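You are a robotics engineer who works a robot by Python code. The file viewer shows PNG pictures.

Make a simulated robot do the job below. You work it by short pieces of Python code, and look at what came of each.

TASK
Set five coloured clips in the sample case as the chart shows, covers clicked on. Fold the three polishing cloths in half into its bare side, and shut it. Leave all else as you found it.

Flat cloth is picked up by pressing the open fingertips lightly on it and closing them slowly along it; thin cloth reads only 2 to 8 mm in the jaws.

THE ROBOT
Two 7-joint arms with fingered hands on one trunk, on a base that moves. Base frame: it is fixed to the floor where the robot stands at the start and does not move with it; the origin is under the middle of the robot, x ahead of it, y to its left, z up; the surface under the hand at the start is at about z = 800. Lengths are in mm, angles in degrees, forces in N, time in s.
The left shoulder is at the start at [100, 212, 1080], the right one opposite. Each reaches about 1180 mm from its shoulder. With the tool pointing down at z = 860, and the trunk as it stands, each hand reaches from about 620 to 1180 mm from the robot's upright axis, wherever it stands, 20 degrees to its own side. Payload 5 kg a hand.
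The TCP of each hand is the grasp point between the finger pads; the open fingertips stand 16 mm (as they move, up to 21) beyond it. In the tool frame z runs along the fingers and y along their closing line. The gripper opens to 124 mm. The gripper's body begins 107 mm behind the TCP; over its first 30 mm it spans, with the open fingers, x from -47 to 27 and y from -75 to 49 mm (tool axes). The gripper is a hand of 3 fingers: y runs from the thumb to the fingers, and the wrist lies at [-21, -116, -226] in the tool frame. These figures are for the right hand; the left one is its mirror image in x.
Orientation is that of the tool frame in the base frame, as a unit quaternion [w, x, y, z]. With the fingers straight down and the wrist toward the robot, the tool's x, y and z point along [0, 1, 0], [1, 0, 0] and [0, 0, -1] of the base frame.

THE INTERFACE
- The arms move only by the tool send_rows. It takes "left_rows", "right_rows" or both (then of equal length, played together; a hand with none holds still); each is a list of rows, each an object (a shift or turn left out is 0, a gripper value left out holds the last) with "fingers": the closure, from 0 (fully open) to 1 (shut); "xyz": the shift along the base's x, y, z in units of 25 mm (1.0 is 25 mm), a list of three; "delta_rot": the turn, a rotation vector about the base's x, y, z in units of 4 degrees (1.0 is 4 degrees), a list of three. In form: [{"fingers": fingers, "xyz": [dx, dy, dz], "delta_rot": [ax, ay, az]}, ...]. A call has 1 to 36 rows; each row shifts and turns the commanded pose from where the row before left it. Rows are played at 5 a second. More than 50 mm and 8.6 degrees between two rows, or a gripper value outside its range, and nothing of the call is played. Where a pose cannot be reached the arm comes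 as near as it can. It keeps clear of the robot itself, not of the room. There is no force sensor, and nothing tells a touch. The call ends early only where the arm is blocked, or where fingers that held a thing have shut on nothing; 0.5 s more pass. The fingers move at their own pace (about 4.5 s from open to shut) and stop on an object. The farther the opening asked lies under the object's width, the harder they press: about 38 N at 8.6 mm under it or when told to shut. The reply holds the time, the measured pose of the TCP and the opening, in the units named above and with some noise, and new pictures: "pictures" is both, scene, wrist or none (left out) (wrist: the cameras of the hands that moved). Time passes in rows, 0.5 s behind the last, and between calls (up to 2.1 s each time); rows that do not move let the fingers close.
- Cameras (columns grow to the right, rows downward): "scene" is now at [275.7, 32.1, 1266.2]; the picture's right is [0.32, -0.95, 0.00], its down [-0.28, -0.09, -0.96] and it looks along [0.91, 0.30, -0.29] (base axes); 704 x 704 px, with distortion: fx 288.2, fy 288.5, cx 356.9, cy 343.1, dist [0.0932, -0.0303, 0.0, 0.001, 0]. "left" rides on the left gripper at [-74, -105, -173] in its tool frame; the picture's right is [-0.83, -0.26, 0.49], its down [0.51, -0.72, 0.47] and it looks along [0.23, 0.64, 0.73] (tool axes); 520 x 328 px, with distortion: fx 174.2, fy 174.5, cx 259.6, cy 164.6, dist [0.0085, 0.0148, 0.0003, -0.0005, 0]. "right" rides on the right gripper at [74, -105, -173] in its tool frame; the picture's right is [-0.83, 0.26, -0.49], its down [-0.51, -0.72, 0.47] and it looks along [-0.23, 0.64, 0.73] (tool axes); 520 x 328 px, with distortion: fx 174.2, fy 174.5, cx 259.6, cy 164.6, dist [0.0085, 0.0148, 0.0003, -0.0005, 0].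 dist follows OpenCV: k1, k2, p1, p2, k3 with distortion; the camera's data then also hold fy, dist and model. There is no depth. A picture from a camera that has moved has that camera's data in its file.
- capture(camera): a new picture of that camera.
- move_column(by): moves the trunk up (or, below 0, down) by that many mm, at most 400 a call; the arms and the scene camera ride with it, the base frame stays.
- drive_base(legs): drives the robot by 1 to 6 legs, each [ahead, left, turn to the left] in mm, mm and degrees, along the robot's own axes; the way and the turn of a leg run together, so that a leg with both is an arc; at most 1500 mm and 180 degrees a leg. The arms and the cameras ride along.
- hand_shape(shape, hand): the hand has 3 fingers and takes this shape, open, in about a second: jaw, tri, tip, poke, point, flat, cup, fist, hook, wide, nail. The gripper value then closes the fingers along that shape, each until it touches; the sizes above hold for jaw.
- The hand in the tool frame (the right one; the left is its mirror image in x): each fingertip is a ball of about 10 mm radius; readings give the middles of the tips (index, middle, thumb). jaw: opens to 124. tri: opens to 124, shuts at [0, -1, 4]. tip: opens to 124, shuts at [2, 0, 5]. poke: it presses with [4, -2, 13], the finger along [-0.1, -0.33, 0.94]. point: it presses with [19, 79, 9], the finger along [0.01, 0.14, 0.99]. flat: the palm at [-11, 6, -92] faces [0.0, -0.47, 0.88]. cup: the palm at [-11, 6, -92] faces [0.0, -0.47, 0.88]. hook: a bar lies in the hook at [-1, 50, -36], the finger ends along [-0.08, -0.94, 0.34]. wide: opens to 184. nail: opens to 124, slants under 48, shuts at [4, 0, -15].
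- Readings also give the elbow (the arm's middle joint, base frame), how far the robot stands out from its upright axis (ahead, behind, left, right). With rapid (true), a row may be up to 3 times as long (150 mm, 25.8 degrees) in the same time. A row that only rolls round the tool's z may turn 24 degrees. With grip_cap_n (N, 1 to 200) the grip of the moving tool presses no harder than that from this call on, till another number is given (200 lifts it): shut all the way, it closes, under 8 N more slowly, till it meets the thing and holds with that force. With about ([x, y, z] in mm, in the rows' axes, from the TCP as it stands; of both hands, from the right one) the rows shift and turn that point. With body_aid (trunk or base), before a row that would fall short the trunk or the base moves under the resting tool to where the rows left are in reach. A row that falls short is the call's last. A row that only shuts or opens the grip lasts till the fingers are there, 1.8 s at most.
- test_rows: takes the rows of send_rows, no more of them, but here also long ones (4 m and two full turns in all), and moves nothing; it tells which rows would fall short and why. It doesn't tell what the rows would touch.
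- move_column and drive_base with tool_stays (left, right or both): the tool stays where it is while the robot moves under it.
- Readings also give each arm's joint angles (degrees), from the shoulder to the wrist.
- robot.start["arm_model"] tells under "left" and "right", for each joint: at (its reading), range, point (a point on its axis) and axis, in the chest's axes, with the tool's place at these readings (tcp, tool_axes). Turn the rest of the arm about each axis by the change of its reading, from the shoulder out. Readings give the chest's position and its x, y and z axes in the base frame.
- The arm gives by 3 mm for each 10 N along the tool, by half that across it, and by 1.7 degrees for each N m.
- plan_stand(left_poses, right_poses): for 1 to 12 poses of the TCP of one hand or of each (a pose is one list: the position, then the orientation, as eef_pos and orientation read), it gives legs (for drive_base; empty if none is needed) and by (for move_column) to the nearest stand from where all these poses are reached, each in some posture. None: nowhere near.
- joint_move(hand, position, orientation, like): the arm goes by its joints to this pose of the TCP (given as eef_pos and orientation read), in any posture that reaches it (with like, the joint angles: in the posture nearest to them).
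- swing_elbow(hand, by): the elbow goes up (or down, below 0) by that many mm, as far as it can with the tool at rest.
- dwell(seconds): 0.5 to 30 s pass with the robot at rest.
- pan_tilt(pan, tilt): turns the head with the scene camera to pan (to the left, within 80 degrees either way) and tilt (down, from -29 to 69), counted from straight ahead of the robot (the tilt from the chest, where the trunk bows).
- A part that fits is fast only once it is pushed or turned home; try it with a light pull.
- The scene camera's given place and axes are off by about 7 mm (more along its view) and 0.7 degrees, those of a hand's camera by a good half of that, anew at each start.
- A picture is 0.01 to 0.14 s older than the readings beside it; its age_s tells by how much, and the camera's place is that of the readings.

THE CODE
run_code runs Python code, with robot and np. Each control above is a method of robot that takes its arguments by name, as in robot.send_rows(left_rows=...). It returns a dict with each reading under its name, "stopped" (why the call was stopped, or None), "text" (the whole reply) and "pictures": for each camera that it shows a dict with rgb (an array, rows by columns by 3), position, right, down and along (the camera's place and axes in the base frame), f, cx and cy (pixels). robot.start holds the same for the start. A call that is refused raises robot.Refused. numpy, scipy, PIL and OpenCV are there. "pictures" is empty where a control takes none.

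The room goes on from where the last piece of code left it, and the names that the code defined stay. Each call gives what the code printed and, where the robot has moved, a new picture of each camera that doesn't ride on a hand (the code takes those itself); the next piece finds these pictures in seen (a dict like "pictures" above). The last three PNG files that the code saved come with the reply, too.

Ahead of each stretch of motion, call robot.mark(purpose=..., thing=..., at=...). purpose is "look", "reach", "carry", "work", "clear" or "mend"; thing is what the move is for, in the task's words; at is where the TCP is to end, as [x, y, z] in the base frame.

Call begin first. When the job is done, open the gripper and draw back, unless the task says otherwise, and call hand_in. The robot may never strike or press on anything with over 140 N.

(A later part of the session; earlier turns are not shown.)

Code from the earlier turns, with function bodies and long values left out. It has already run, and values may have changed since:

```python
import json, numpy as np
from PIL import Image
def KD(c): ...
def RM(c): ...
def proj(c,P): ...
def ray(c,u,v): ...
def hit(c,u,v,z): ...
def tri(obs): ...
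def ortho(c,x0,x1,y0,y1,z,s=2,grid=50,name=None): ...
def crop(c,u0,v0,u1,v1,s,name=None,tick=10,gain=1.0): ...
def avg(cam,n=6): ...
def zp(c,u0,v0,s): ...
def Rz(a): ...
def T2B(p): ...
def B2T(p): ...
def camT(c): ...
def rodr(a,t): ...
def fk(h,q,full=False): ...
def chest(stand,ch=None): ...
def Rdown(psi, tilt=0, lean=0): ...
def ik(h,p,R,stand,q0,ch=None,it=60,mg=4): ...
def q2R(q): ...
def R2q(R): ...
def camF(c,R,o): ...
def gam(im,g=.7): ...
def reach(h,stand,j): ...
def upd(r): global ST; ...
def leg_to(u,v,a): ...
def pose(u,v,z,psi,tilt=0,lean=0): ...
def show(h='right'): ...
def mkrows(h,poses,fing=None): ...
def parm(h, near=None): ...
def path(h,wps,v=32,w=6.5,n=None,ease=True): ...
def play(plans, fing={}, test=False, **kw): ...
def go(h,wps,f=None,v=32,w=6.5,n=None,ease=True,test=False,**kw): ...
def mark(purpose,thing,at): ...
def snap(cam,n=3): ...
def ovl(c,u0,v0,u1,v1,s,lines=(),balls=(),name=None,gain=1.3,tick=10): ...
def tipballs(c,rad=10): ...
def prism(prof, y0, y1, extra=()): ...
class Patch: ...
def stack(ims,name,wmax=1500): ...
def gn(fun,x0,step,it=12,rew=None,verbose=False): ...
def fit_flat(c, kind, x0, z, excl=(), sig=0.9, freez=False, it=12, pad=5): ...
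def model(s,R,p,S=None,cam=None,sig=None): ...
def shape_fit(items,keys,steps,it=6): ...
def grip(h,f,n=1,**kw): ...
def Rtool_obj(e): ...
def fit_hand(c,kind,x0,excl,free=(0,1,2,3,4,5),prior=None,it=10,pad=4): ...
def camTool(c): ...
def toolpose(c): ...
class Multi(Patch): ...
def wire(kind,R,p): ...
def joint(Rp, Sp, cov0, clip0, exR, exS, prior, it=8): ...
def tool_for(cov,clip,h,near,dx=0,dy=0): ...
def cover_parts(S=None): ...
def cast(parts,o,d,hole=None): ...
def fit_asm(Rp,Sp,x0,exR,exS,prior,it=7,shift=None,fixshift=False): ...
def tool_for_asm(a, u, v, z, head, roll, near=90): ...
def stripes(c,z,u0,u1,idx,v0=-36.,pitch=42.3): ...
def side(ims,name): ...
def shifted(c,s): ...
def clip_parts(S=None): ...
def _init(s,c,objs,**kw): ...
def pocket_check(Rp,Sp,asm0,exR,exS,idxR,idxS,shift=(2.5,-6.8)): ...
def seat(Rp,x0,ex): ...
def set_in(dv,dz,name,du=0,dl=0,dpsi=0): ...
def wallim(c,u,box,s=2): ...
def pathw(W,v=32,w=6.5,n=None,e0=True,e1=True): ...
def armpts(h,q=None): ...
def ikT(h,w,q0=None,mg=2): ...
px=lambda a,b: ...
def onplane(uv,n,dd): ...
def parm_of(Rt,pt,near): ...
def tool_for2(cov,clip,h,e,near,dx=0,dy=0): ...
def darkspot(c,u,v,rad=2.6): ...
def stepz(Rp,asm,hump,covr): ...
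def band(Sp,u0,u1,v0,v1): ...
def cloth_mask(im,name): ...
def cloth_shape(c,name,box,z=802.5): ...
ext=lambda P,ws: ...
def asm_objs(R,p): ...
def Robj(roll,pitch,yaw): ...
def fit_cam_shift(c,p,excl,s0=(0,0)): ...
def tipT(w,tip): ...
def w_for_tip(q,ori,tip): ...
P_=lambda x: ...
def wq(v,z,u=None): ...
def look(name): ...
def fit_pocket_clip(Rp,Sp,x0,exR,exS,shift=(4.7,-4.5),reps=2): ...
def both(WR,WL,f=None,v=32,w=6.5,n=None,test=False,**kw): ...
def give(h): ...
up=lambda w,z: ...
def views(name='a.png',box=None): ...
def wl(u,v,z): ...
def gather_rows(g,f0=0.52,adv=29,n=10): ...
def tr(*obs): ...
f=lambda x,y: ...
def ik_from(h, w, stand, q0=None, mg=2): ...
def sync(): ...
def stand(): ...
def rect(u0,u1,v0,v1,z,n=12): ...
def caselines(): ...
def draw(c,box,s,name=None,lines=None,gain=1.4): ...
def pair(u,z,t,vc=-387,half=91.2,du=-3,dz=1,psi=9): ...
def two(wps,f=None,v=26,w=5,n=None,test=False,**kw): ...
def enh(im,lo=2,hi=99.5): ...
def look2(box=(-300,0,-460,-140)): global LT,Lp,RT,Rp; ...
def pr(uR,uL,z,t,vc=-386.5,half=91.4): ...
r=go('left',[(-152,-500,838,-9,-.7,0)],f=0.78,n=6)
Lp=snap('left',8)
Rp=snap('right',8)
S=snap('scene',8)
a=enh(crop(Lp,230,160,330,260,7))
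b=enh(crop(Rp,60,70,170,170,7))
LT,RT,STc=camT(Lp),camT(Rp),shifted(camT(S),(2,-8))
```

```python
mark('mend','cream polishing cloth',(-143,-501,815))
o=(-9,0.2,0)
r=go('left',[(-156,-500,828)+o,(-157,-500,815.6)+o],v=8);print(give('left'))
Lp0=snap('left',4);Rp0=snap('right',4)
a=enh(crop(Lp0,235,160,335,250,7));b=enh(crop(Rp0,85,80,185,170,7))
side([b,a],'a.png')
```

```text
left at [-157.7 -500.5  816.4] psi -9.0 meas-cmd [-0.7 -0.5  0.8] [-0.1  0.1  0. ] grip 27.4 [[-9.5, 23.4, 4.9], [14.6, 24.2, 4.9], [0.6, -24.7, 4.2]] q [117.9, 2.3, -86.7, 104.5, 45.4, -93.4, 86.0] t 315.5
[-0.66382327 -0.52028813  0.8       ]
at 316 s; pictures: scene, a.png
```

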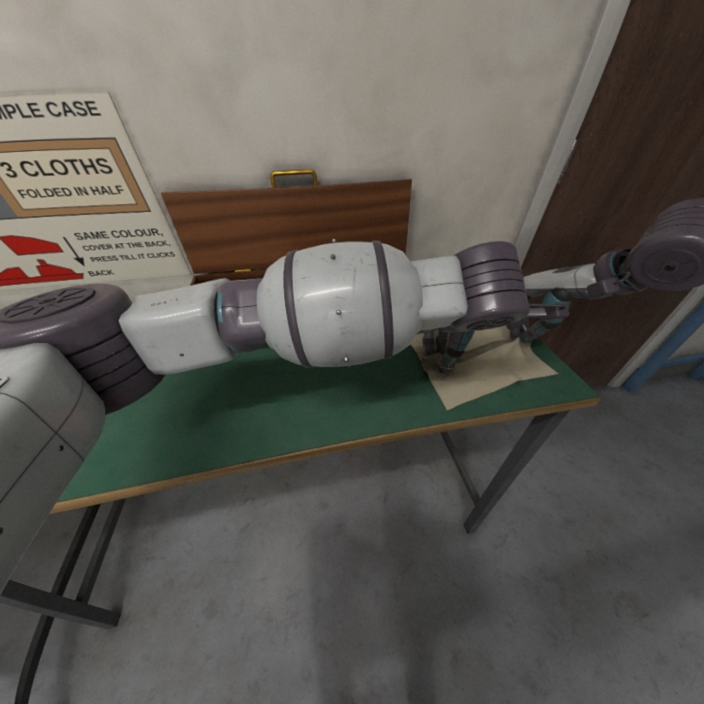

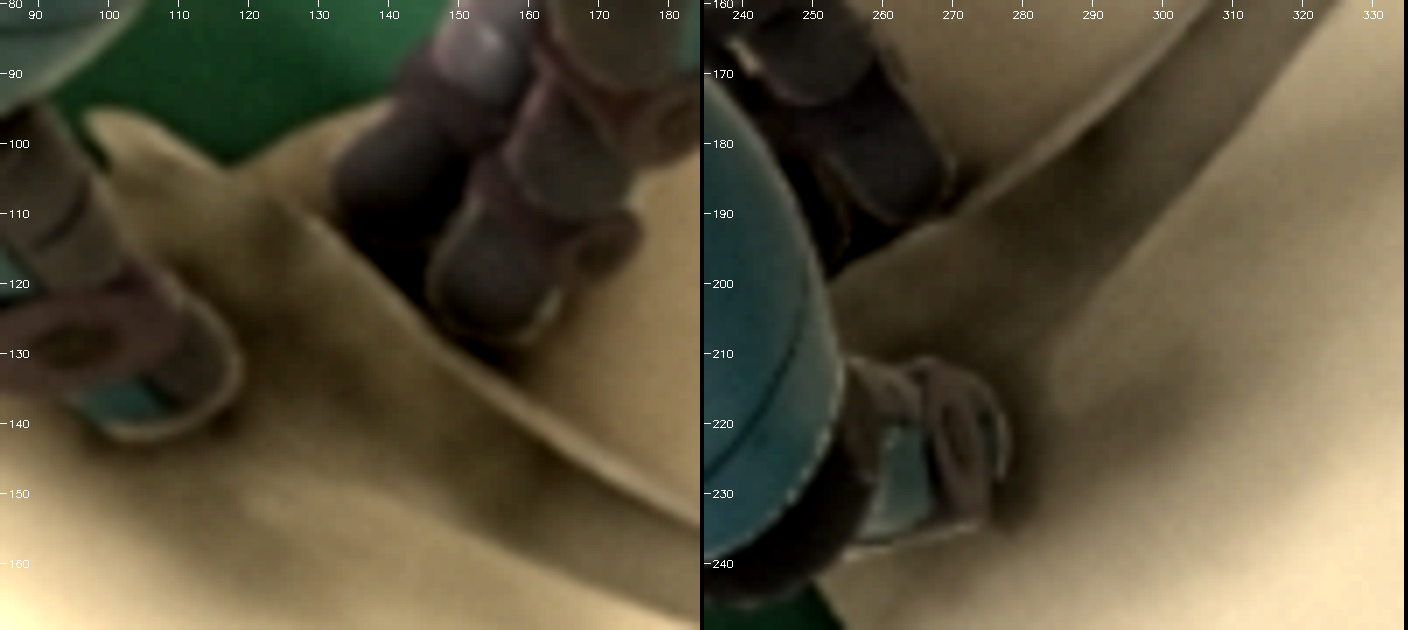

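```python
us=-157+np.cumsum([1.9,1.9,1.9,1.9,1.5,1,0,0])
P=np.array([(u,-500,815.6,-9,0.2,0) for u in us])
r=play({'left':P},{'left':[.81,.84,.87,.90,1,1,1,1]},grip_cap_n=15)
Lp0=snap('left',4);Rp0=snap('right',4)
a=enh(crop(Lp0,235,160,335,250,7));b=enh(crop(Rp0,95,80,195,170,7))
side([b,a],'a.png')
```

```text
left at [-147.9 -500.2  816.6] psi -9.0 meas-cmd [-1.  -0.2  1. ] [-0.1  0.1  0. ] grip 8.4 [[-7.6, 13.0, 3.5], [14.9, 9.4, 3.2], [-1.4, -5.9, 0.7]] q [117.8, 2.5, -86.5, 103.4, 45.4, -92.7, 85.0] t 317.6
at 318 s; pictures: scene, a.png
```

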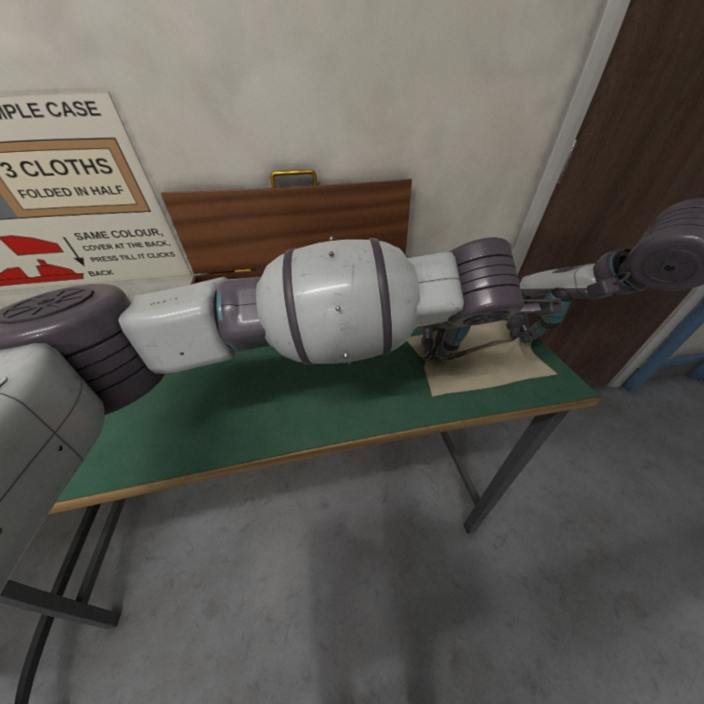

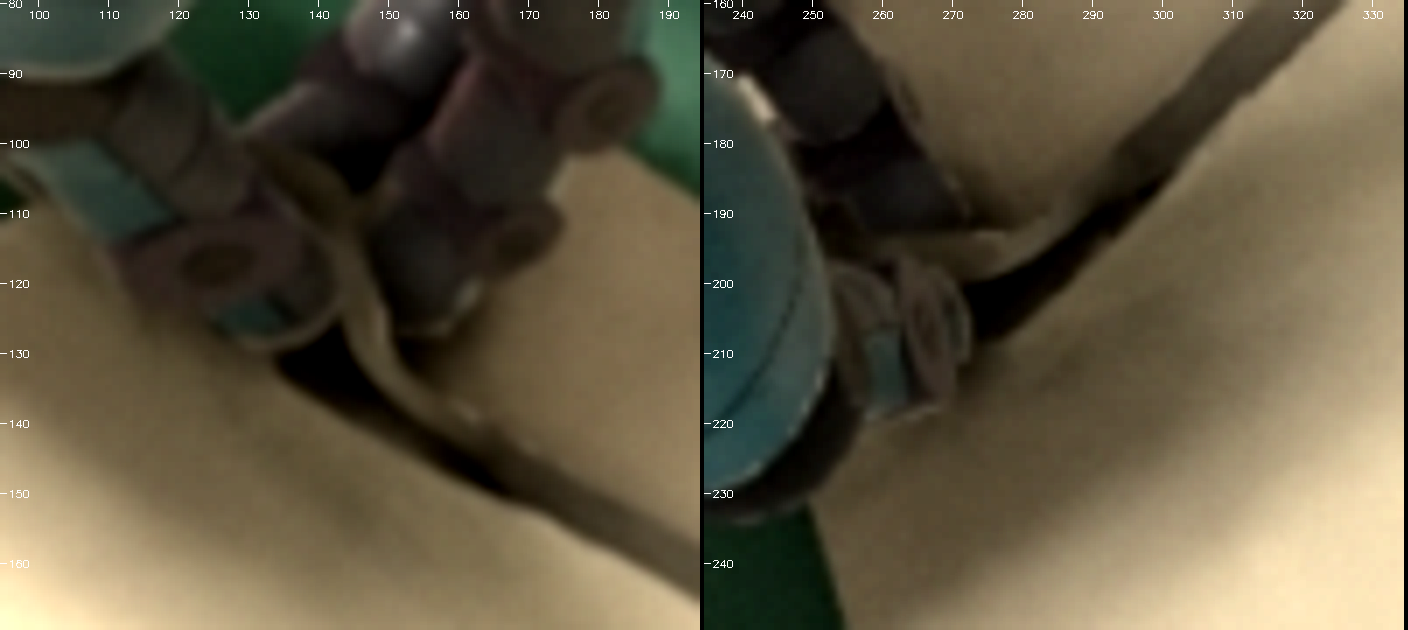

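```python
mark('work','cream polishing cloth',(-140,-580,1000))
r=both([(-149.5,-682,846,9,0,0),(-149,-682,875,9,0,0),(-148,-681.5,935,9,0,0),(-138,-668,1000,9,0,0)],[(-148,-500,840,-9,0,0),(-150,-500.5,873,-9,0,0),(-151,-500.5,934,-9,0,0),(-141,-487,999,-9,-.5,0)],v=14)
Lp,Rp=views('b.png')
S=snap('scene',4)
crop(S,400,190,600,360,7,'a.png',gain=1.3)
```

```text
right at [-137.8 -668.2  999.8] psi 9.0 meas-cmd [ 0.2 -0.2 -0.2] [ 0.2  0.  -0. ] grip 3.4 [[8.3, 11.1, 4.9], [-15.2, 8.3, 4.4], [0.8, -7.1, 1.9]] q [134.3, 87.9, -78.5, 119.3, 83.1, -73.6, 27.6] t 321.3
left at [-141.7 -487.2  999.4] psi -9.0 meas-cmd [-0.7 -0.2  0.4] [0.1 0.1 0. ] grip 4.9 [[-9.6, 12.8, 3.8], [16.4, 7.9, 3.3], [-0.7, -6.4, 2.7]] q [131.6, 2.9, -77.1, 101.7, 60.0, -97.9, 80.7] t 321.3
at 322 s; pictures: scene, b.png, a.png
```

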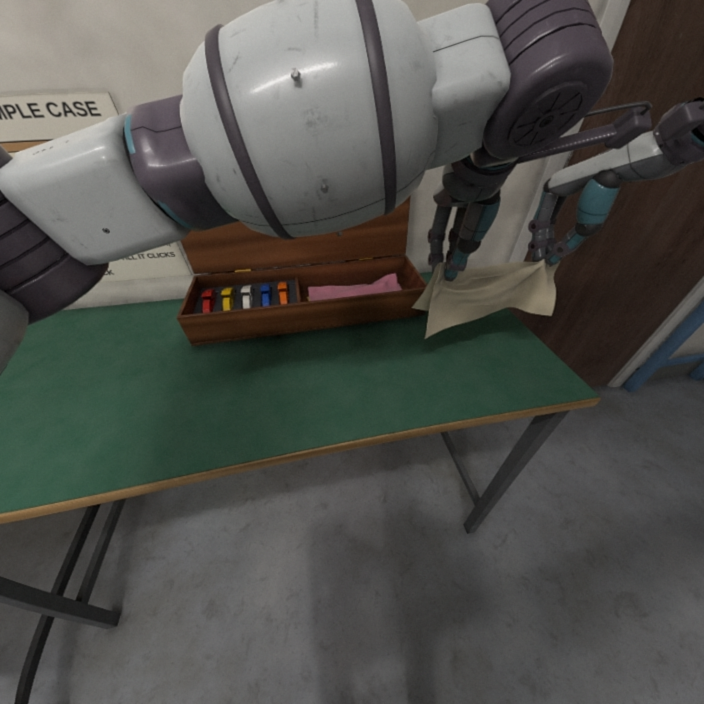

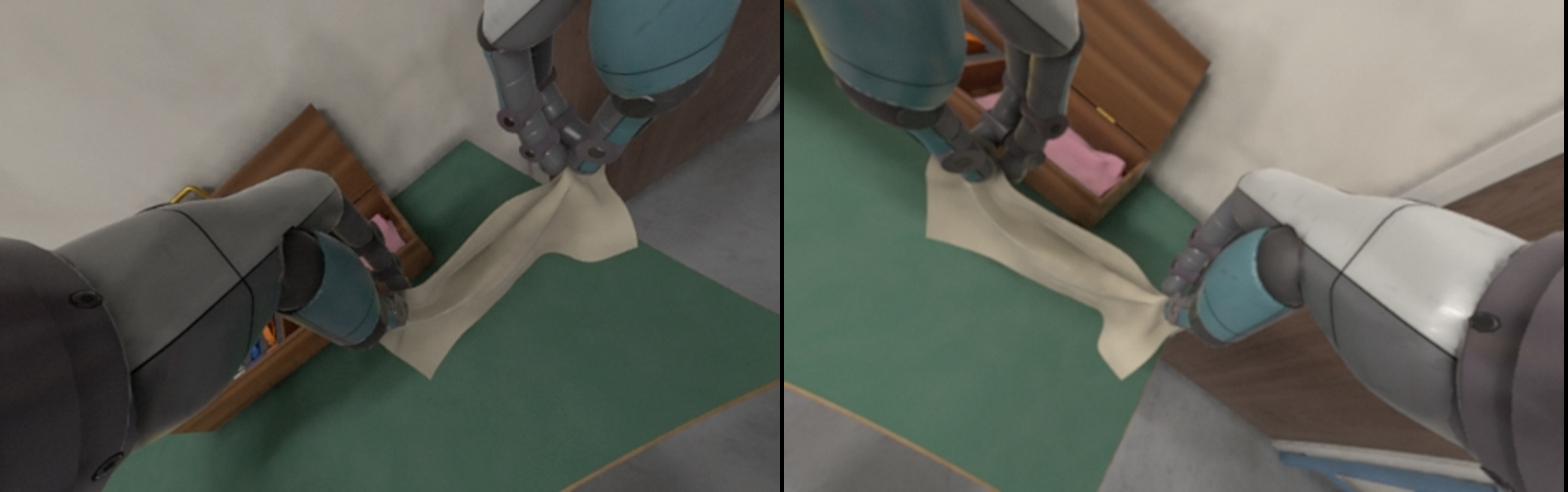

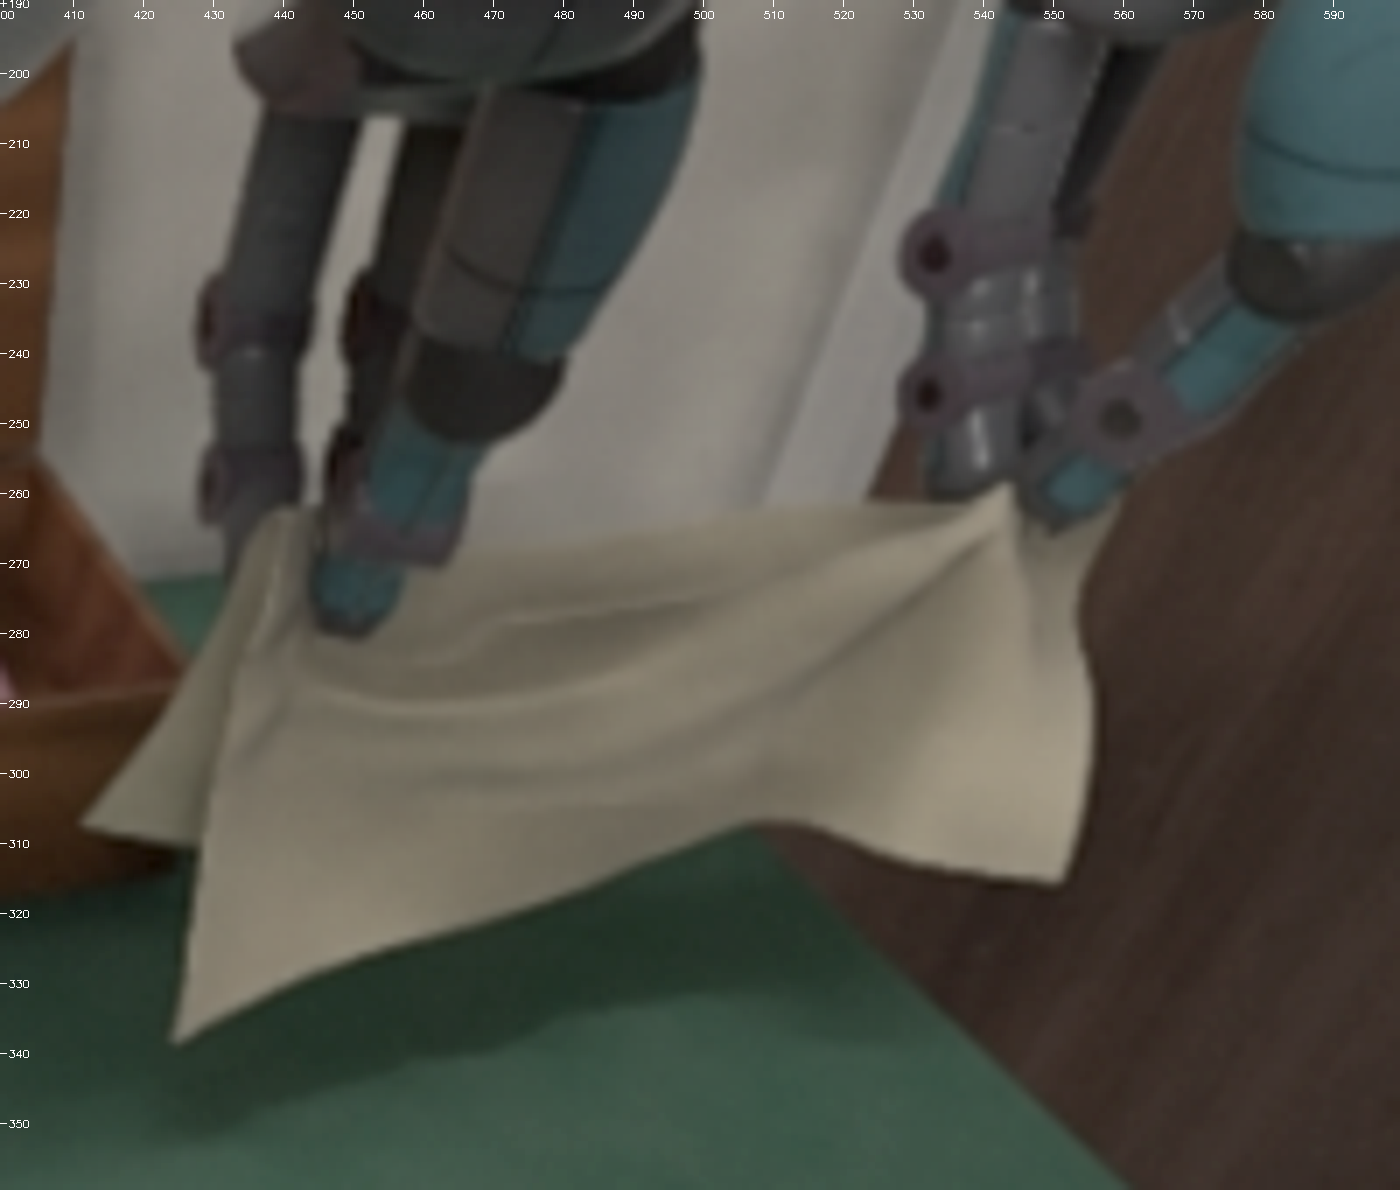

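```python
LT,RT,STc=camT(Lp),camT(Rp),shifted(camT(S),(2,-8))
print('NL',tr((LT,f(430,379)),(RT,f(926-784,237)),(STc,(424,338.5))))
print('NR',tr((LT,f(637,244)),(RT,f(1121-784,380)),(STc,(551,315.5))))
print('tipL',proj(STc,tipT(parm('left'),(-0.7,-6.4,2.7))),'tipR',proj(STc,tipT(parm('right'),(0.8,-7.1,1.9))))
for nm,uv in(('FL',(410.5,307)),('near notch',(510,307)),('near mid',(480,317)),('crestL',(438,262)),('mid top',(490,265))):
    d=ray(STc,*uv);o=STc['position']
    print(nm,[ (o+d*(u-o[0])/d[0]).round(0).tolist() for u in(-165,-150,-135,-120,-105)])
a=enh(crop(Lp,260,100,440,260,4));b=enh(crop(Rp,85,90,265,260,4));side([a,b],'a.png')
print('pink right fold corner',tr((RT,f(1125-784,160)),(STc,(395,273)),(LT,f(380,213))))
```

```text
NL (array([-172.5, -457.1,  885.6]), [[-0.6, -2.0], [-2.3, -0.3], [0.6, 0.9]])
NR (array([-186.2, -677.6,  913.8]), [[1.0, -1.4], [-1.0, -1.2], [0.5, 0.6]])
tipL [[447.78977305 274.87037997]] tipR [[552.96432219 260.80575877]]
FL [[-165.0, -424.0, 955.0], [-150.0, -431.0, 944.0], [-135.0, -437.0, 933.0], [-120.0, -444.0, 922.0], [-105.0, -451.0, 911.0]]
near notch [[-165.0, -608.0, 929.0], [-150.0, -623.0, 916.0], [-135.0, -637.0, 904.0], [-120.0, -651.0, 892.0], [-105.0, -665.0, 880.0]]
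near mid [[-165.0, -557.0, 915.0], [-150.0, -569.0, 902.0], [-135.0, -582.0, 889.0], [-120.0, -594.0, 876.0], [-105.0, -606.0, 864.0]]
crestL [[-165.0, -456.0, 1030.0], [-150.0, -464.0, 1022.0], [-135.0, -472.0, 1014.0], [-120.0, -480.0, 1006.0], [-105.0, -488.0, 998.0]]
mid top [[-165.0, -542.0, 1015.0], [-150.0, -553.0, 1007.0], [-135.0, -565.0, 998.0], [-120.0, -576.0, 989.0], [-105.0, -587.0, 981.0]]
pink right fold corner (array([ 143.9, -502.2,  842.1]), [[-0.6, 0.9], [0.4, 0.6], [-1.3, -1.0]])
at 322 s; pictures: a.png
```

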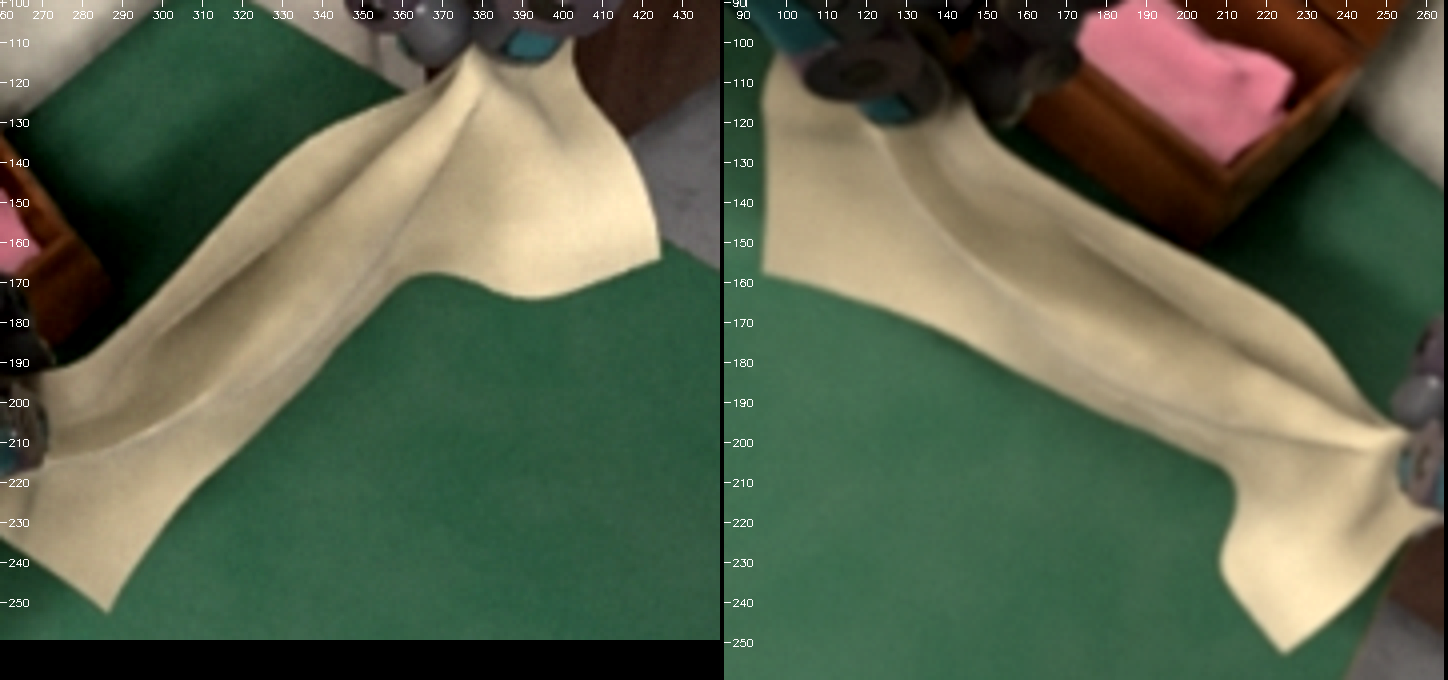

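```python
Sprev=STc;Pprev=parm('left').copy();PRprev=parm('right').copy()
mark('carry','cream polishing cloth',(-60,-390,1012))
HC=90.3
W=[pr(-118,-121,1010,1,-500,HC),pr(-88,-91,1012,4,-425,HC),pr(-60,-63,1012,6,-390,HC)]
r=two(W,v=20)
Lp,Rp=views('b.png')
S=snap('scene',4)
crop(S,280,210,480,360,7,'a.png',gain=1.3)
```

```text
right at [ -60.1 -481.1 1012.2] psi 8.8 meas-cmd [-0.1 -0.8  0.2] [-0.2 -0.3  0.2] grip 3.4 [[8.3, 11.1, 4.9], [-15.2, 8.3, 4.4], [0.8, -7.1, 1.9]] q [138.0, 62.3, -82.5, 112.6, 79.4, -82.4, 45.6] t 324.8
left at [ -63.6 -300.  1011.1] psi -9.0 meas-cmd [-0.6 -0.3  0.1] [-0.1  0.2 -0. ] grip 4.9 [[-9.6, 12.8, 3.8], [16.4, 7.9, 3.3], [-0.7, -6.4, 2.7]] q [129.4, 21.9, -72.9, 102.6, 67.3, -94.4, 63.6] t 324.8
at 326 s; pictures: scene, b.png, a.png
```

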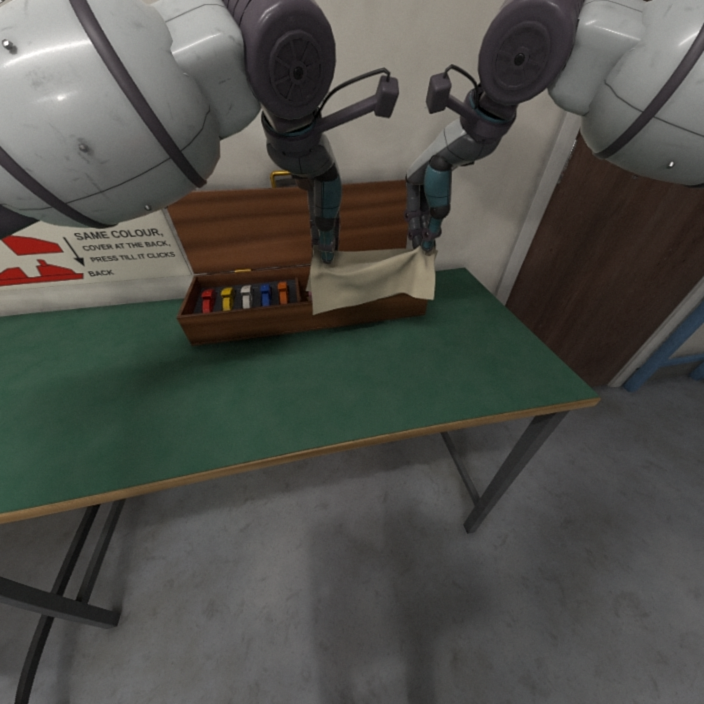

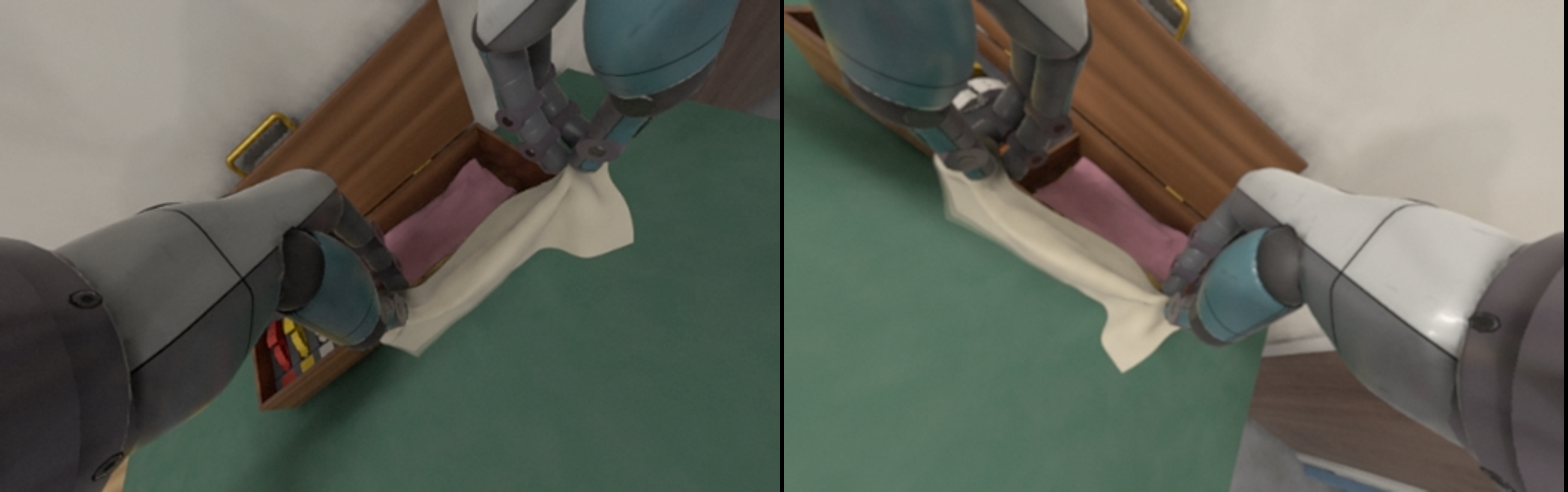

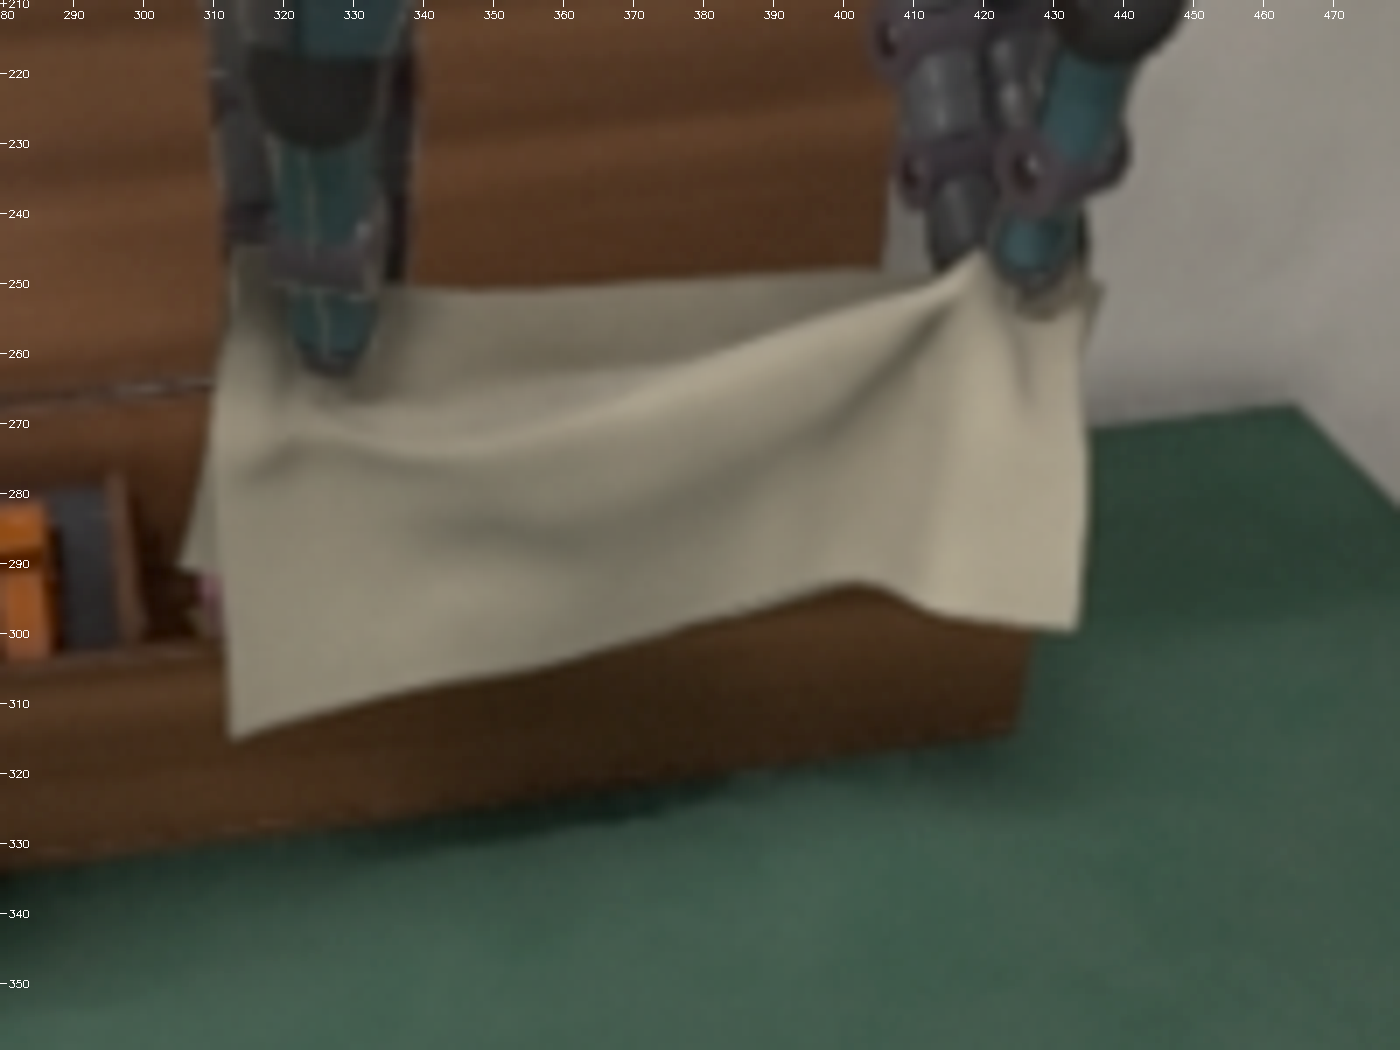

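```python
Lp=snap('left',3);Rp=snap('right',3);S=snap('scene',4)
STc=shifted(camT(S),(2,-8));d=parm('left')[:3]-Pprev[:3]
Sp2=dict(Sprev,position=Sprev['position']+d)
print('FL',tr((STc,(305,290.5)),(Sp2,(410.5,307))),'TCP',parm('left')[:3])
print('NL',tr((STc,(312.5,315)),(Sp2,(424,338.5))))
d=parm('right')[:3]-PRprev[:3];Sp2=dict(Sprev,position=Sprev['position']+d)
print('NR',tr((STc,(433,299.5)),(Sp2,(551,315.5))),'TCP',parm('right')[:3])
for nm,uv in(('notch',(402,292.5)),('NR',(433,299.5)),('mid',(370,301.5))):
    dd=ray(STc,*uv);o=STc['position']
    print(nm,[ (o+dd*(u-o[0])/dd[0]).round(0).tolist() for u in(-90,-60,-45,-30,-15)])
crop(S,280,210,480,360,7,'a.png',gain=1.3)
```

```text
FL (array([ -39.2, -258. ,  930.7]), [[0.0, -0.4], [-0.1, 0.4]]) TCP [ -63.  -299.7 1011. ]
NL (array([-102.1, -264.3,  911.9]), [[-0.4, 2.0], [0.5, -2.1]])
NR (array([-103.6, -494.1,  921.8]), [[0.1, -0.6], [-0.2, 0.6]]) TCP [ -60.  -480.3 1012. ]
notch [[-90.0, -436.0, 935.0], [-60.0, -448.0, 915.0], [-45.0, -454.0, 905.0], [-30.0, -459.0, 895.0], [-15.0, -465.0, 885.0]]
NR [[-90.0, -502.0, 911.0], [-60.0, -518.0, 889.0], [-45.0, -526.0, 878.0], [-30.0, -534.0, 868.0], [-15.0, -542.0, 857.0]]
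mid [[-90.0, -375.0, 923.0], [-60.0, -382.0, 902.0], [-45.0, -386.0, 892.0], [-30.0, -390.0, 882.0], [-15.0, -394.0, 871.0]]
at 326 s; pictures: a.png
```

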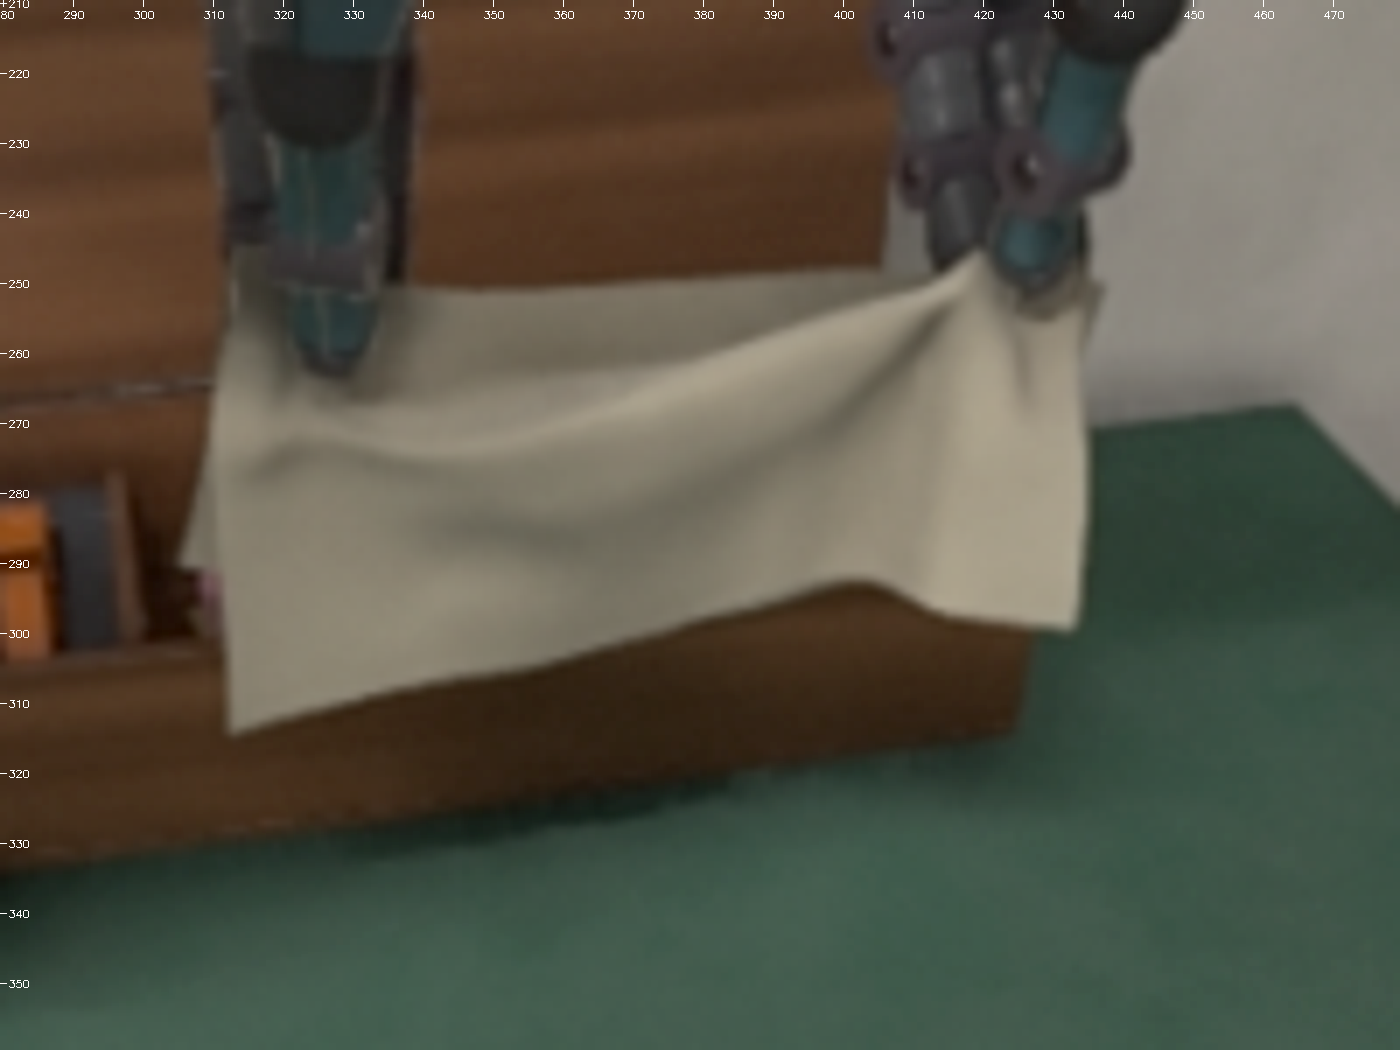

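```python
mark('carry','cream polishing cloth',(142,-388,962))
W=[pr(20,17,1014,-8,-389,HC),pr(98,95,1004,-23,-388,HC),pr(136,133,980,-32,-388,HC),pr(144,141,960,-34,-388,HC)]
r=two(W,v=20)
Lp,Rp=views('b.png')
S=snap('scene',4)
crop(S,270,200,450,330,8,'a.png',gain=1.4)
```

```text
right at [ 144.3 -478.9  959.9] psi 9.1 meas-cmd [ 0.3 -0.6 -0.1] [ 0.  -0.  -0.1] grip 3.4 [[8.3, 11.1, 4.9], [-15.2, 8.3, 4.4], [1.1, -6.0, 1.7]] q [121.5, 60.0, -82.9, 104.1, 30.0, -44.1, 63.7] t 329.5
left at [ 140.1 -298.3  959.7] psi -9.2 meas-cmd [-0.9 -0.6  0.7] [ 0.  -0.1  0.2] grip 4.9 [[-9.3, 12.6, 4.3], [16.4, 7.9, 3.3], [-1.2, -5.8, 1.4]] q [119.4, 23.3, -80.3, 95.4, 19.1, -63.0, 71.2] t 329.5
at 330 s; pictures: scene, b.png, a.png
```

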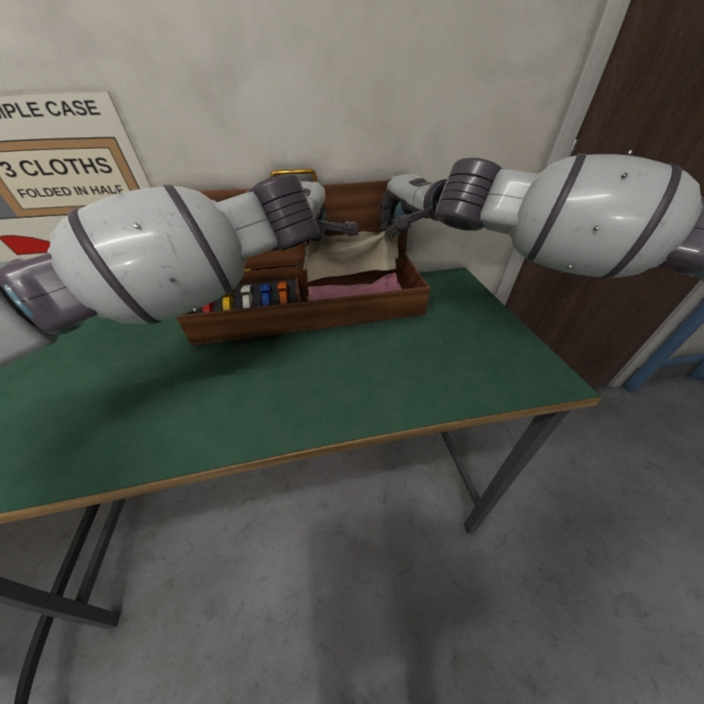

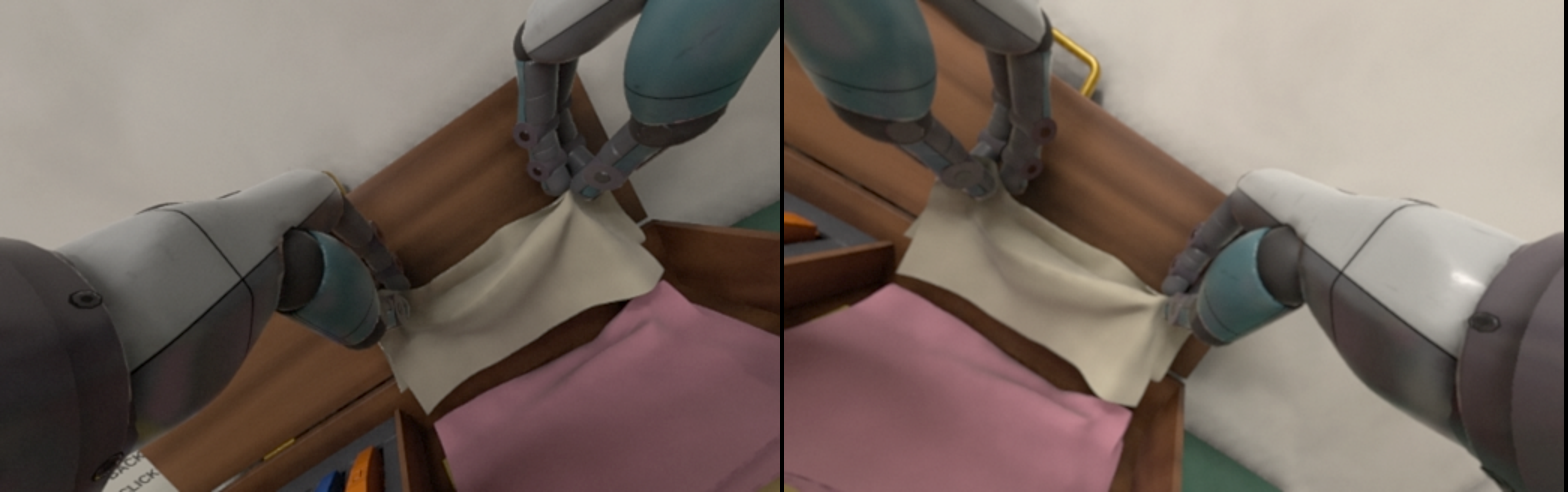

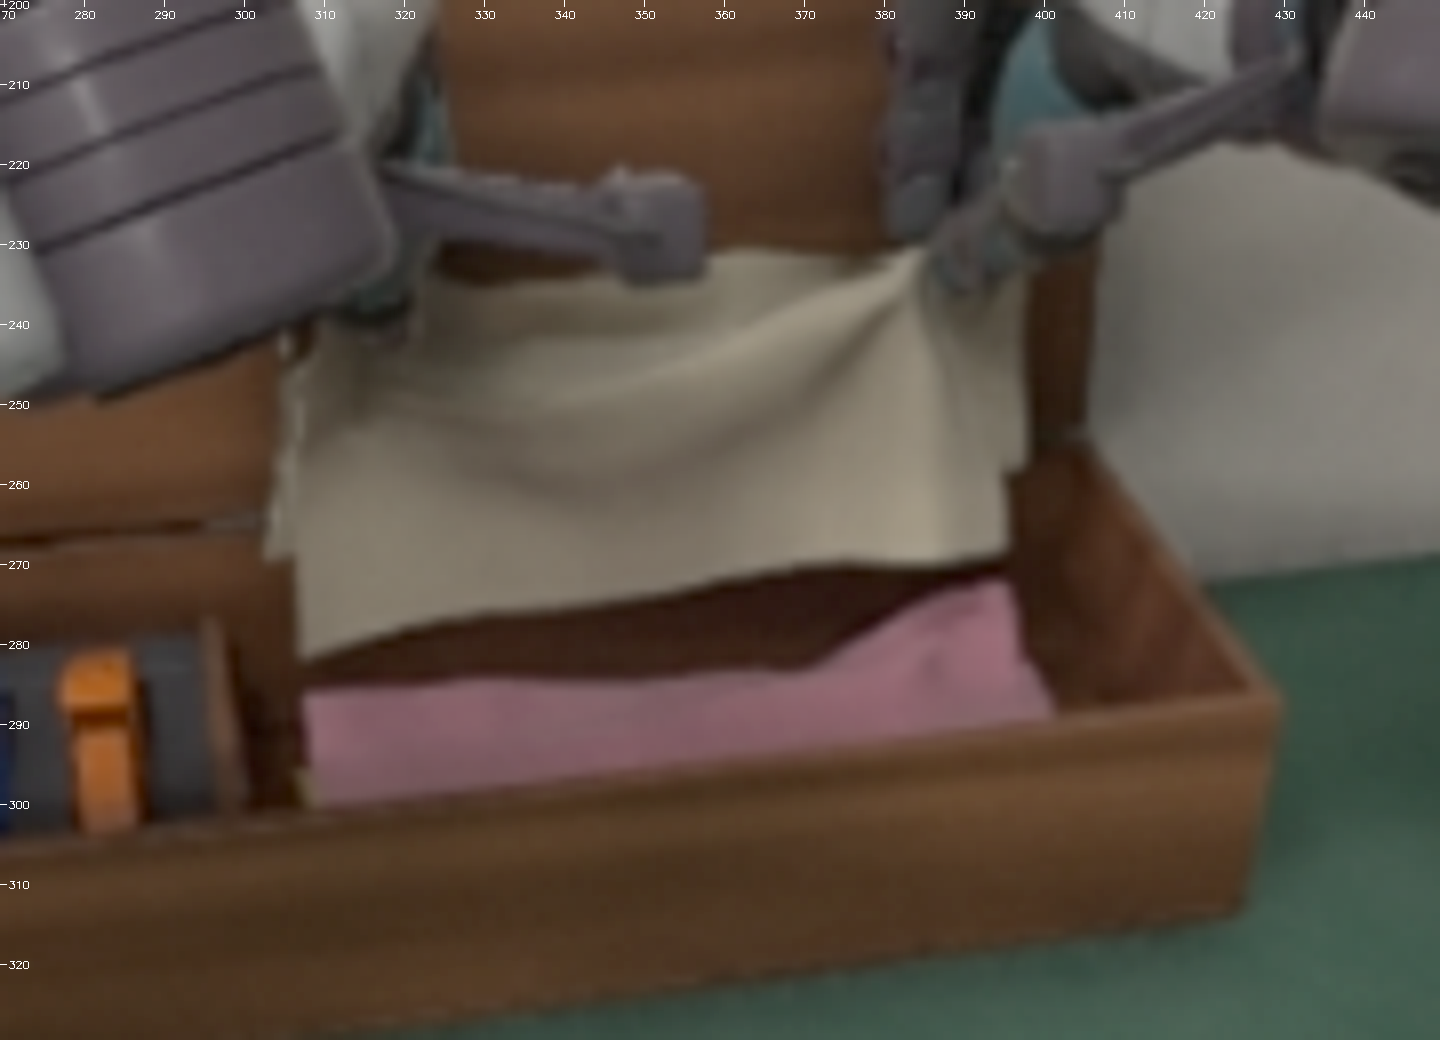

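```python
LT,RT,STc=camT(Lp),camT(Rp),shifted(camT(S),(2,-8))
print('NL',tr((LT,f(428,414)),(RT,f(896-784,273)),(STc,(307,282))))
print('FL',tr((LT,f(401,391)),(RT,f(904-784,235)),(STc,(302.5,269))))
print('NR',tr((LT,f(664,271)),(RT,f(1137-784,407)),(STc,(395.5,268.5))))
print('FR',tr((LT,f(645,236)),(RT,f(1160-784,381)),(STc,(397.5,258))))
print('pink back L',tr((LT,f(436,421)),(RT,f(893-784,284)),(STc,(307,285.5))))
print('pink back R',tr((LT,f(661,281)),(RT,f(1131-784,410)),(STc,(395,272))))
```

```text
NL (array([ 152.2, -264.5,  835.8]), [[-0.2, -2.1], [-1.9, -0.1], [0.2, 0.6]])
FL (array([ 154. , -257.5,  871.9]), [[0.1, -2.1], [-1.7, -0.6], [0.1, 0.8]])
NR (array([ 138.8, -501. ,  855.8]), [[-0.7, -3.8], [-2.9, -0.8], [0.6, 1.0]])
FR (array([ 153.6, -509.2,  878.9]), [[-1.0, -1.9], [-2.2, -0.4], [0.8, 0.4]])
pink back L (array([ 153.8, -264.7,  823.2]), [[-1.3, -2.1], [-1.6, -0.5], [0.8, 1.0]])
pink back R (array([ 146.1, -502. ,  841.5]), [[-0.7, -4.0], [-2.4, -0.1], [0.2, 1.1]])
at 330 s; pictures: none, as the robot has not moved
```

```python
mark('work','cream polishing cloth',(62,-388,862))
vR,vL=-388-HC,-388+HC
WR=[(143,vR,945,9,-33,0),(134,vR,932,9,-31,0),(126,vR,919,9,-28,0),(107,vR,903,9,-22,0),(83,vR,885,9,-13,0),(62,vR,866,9,-4,0)]
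WL=[(141,vL,945,-9,-33,0),(137,vL,929,-9,-31,0),(131,vL,913,-9,-28,0),(111,vL,897,-9,-22,0),(85,vL,879,-9,-13,0),(62,vL,860,-9,-4,0)]
r=both(WR,WL,v=10)
Lp,Rp=views('b.png')
o1=ortho(camT(Lp),-20,200,-560,-210,828,s=2.1,grid=50);o2=ortho(camT(Rp),-20,200,-560,-210,828,s=2.1,grid=50)
side([gam(o1,.65),gam(o2,.65)],'c.png')
```

```text
right at [  62.3 -478.5  866.1] psi 8.9 meas-cmd [ 0.3 -0.2  0.1] [0.1 0.2 0.1] grip 3.4 [[8.3, 11.1, 4.9], [-15.2, 8.3, 4.4], [0.5, -7.5, 1.8]] q [125.8, 58.3, -88.4, 103.0, 61.4, -60.4, 47.0] t 333.7
left at [  62.1 -298.5  859.8] psi -9.0 meas-cmd [ 0.1 -0.8 -0.2] [-0.1  0.2  0. ] grip 4.9 [[-8.7, 13.3, 4.3], [16.4, 7.9, 3.3], [-1.1, -6.0, 1.7]] q [119.7, 21.0, -81.1, 92.3, 48.7, -75.0, 60.3] t 333.7
at 334 s; pictures: scene, b.png, c.png
```

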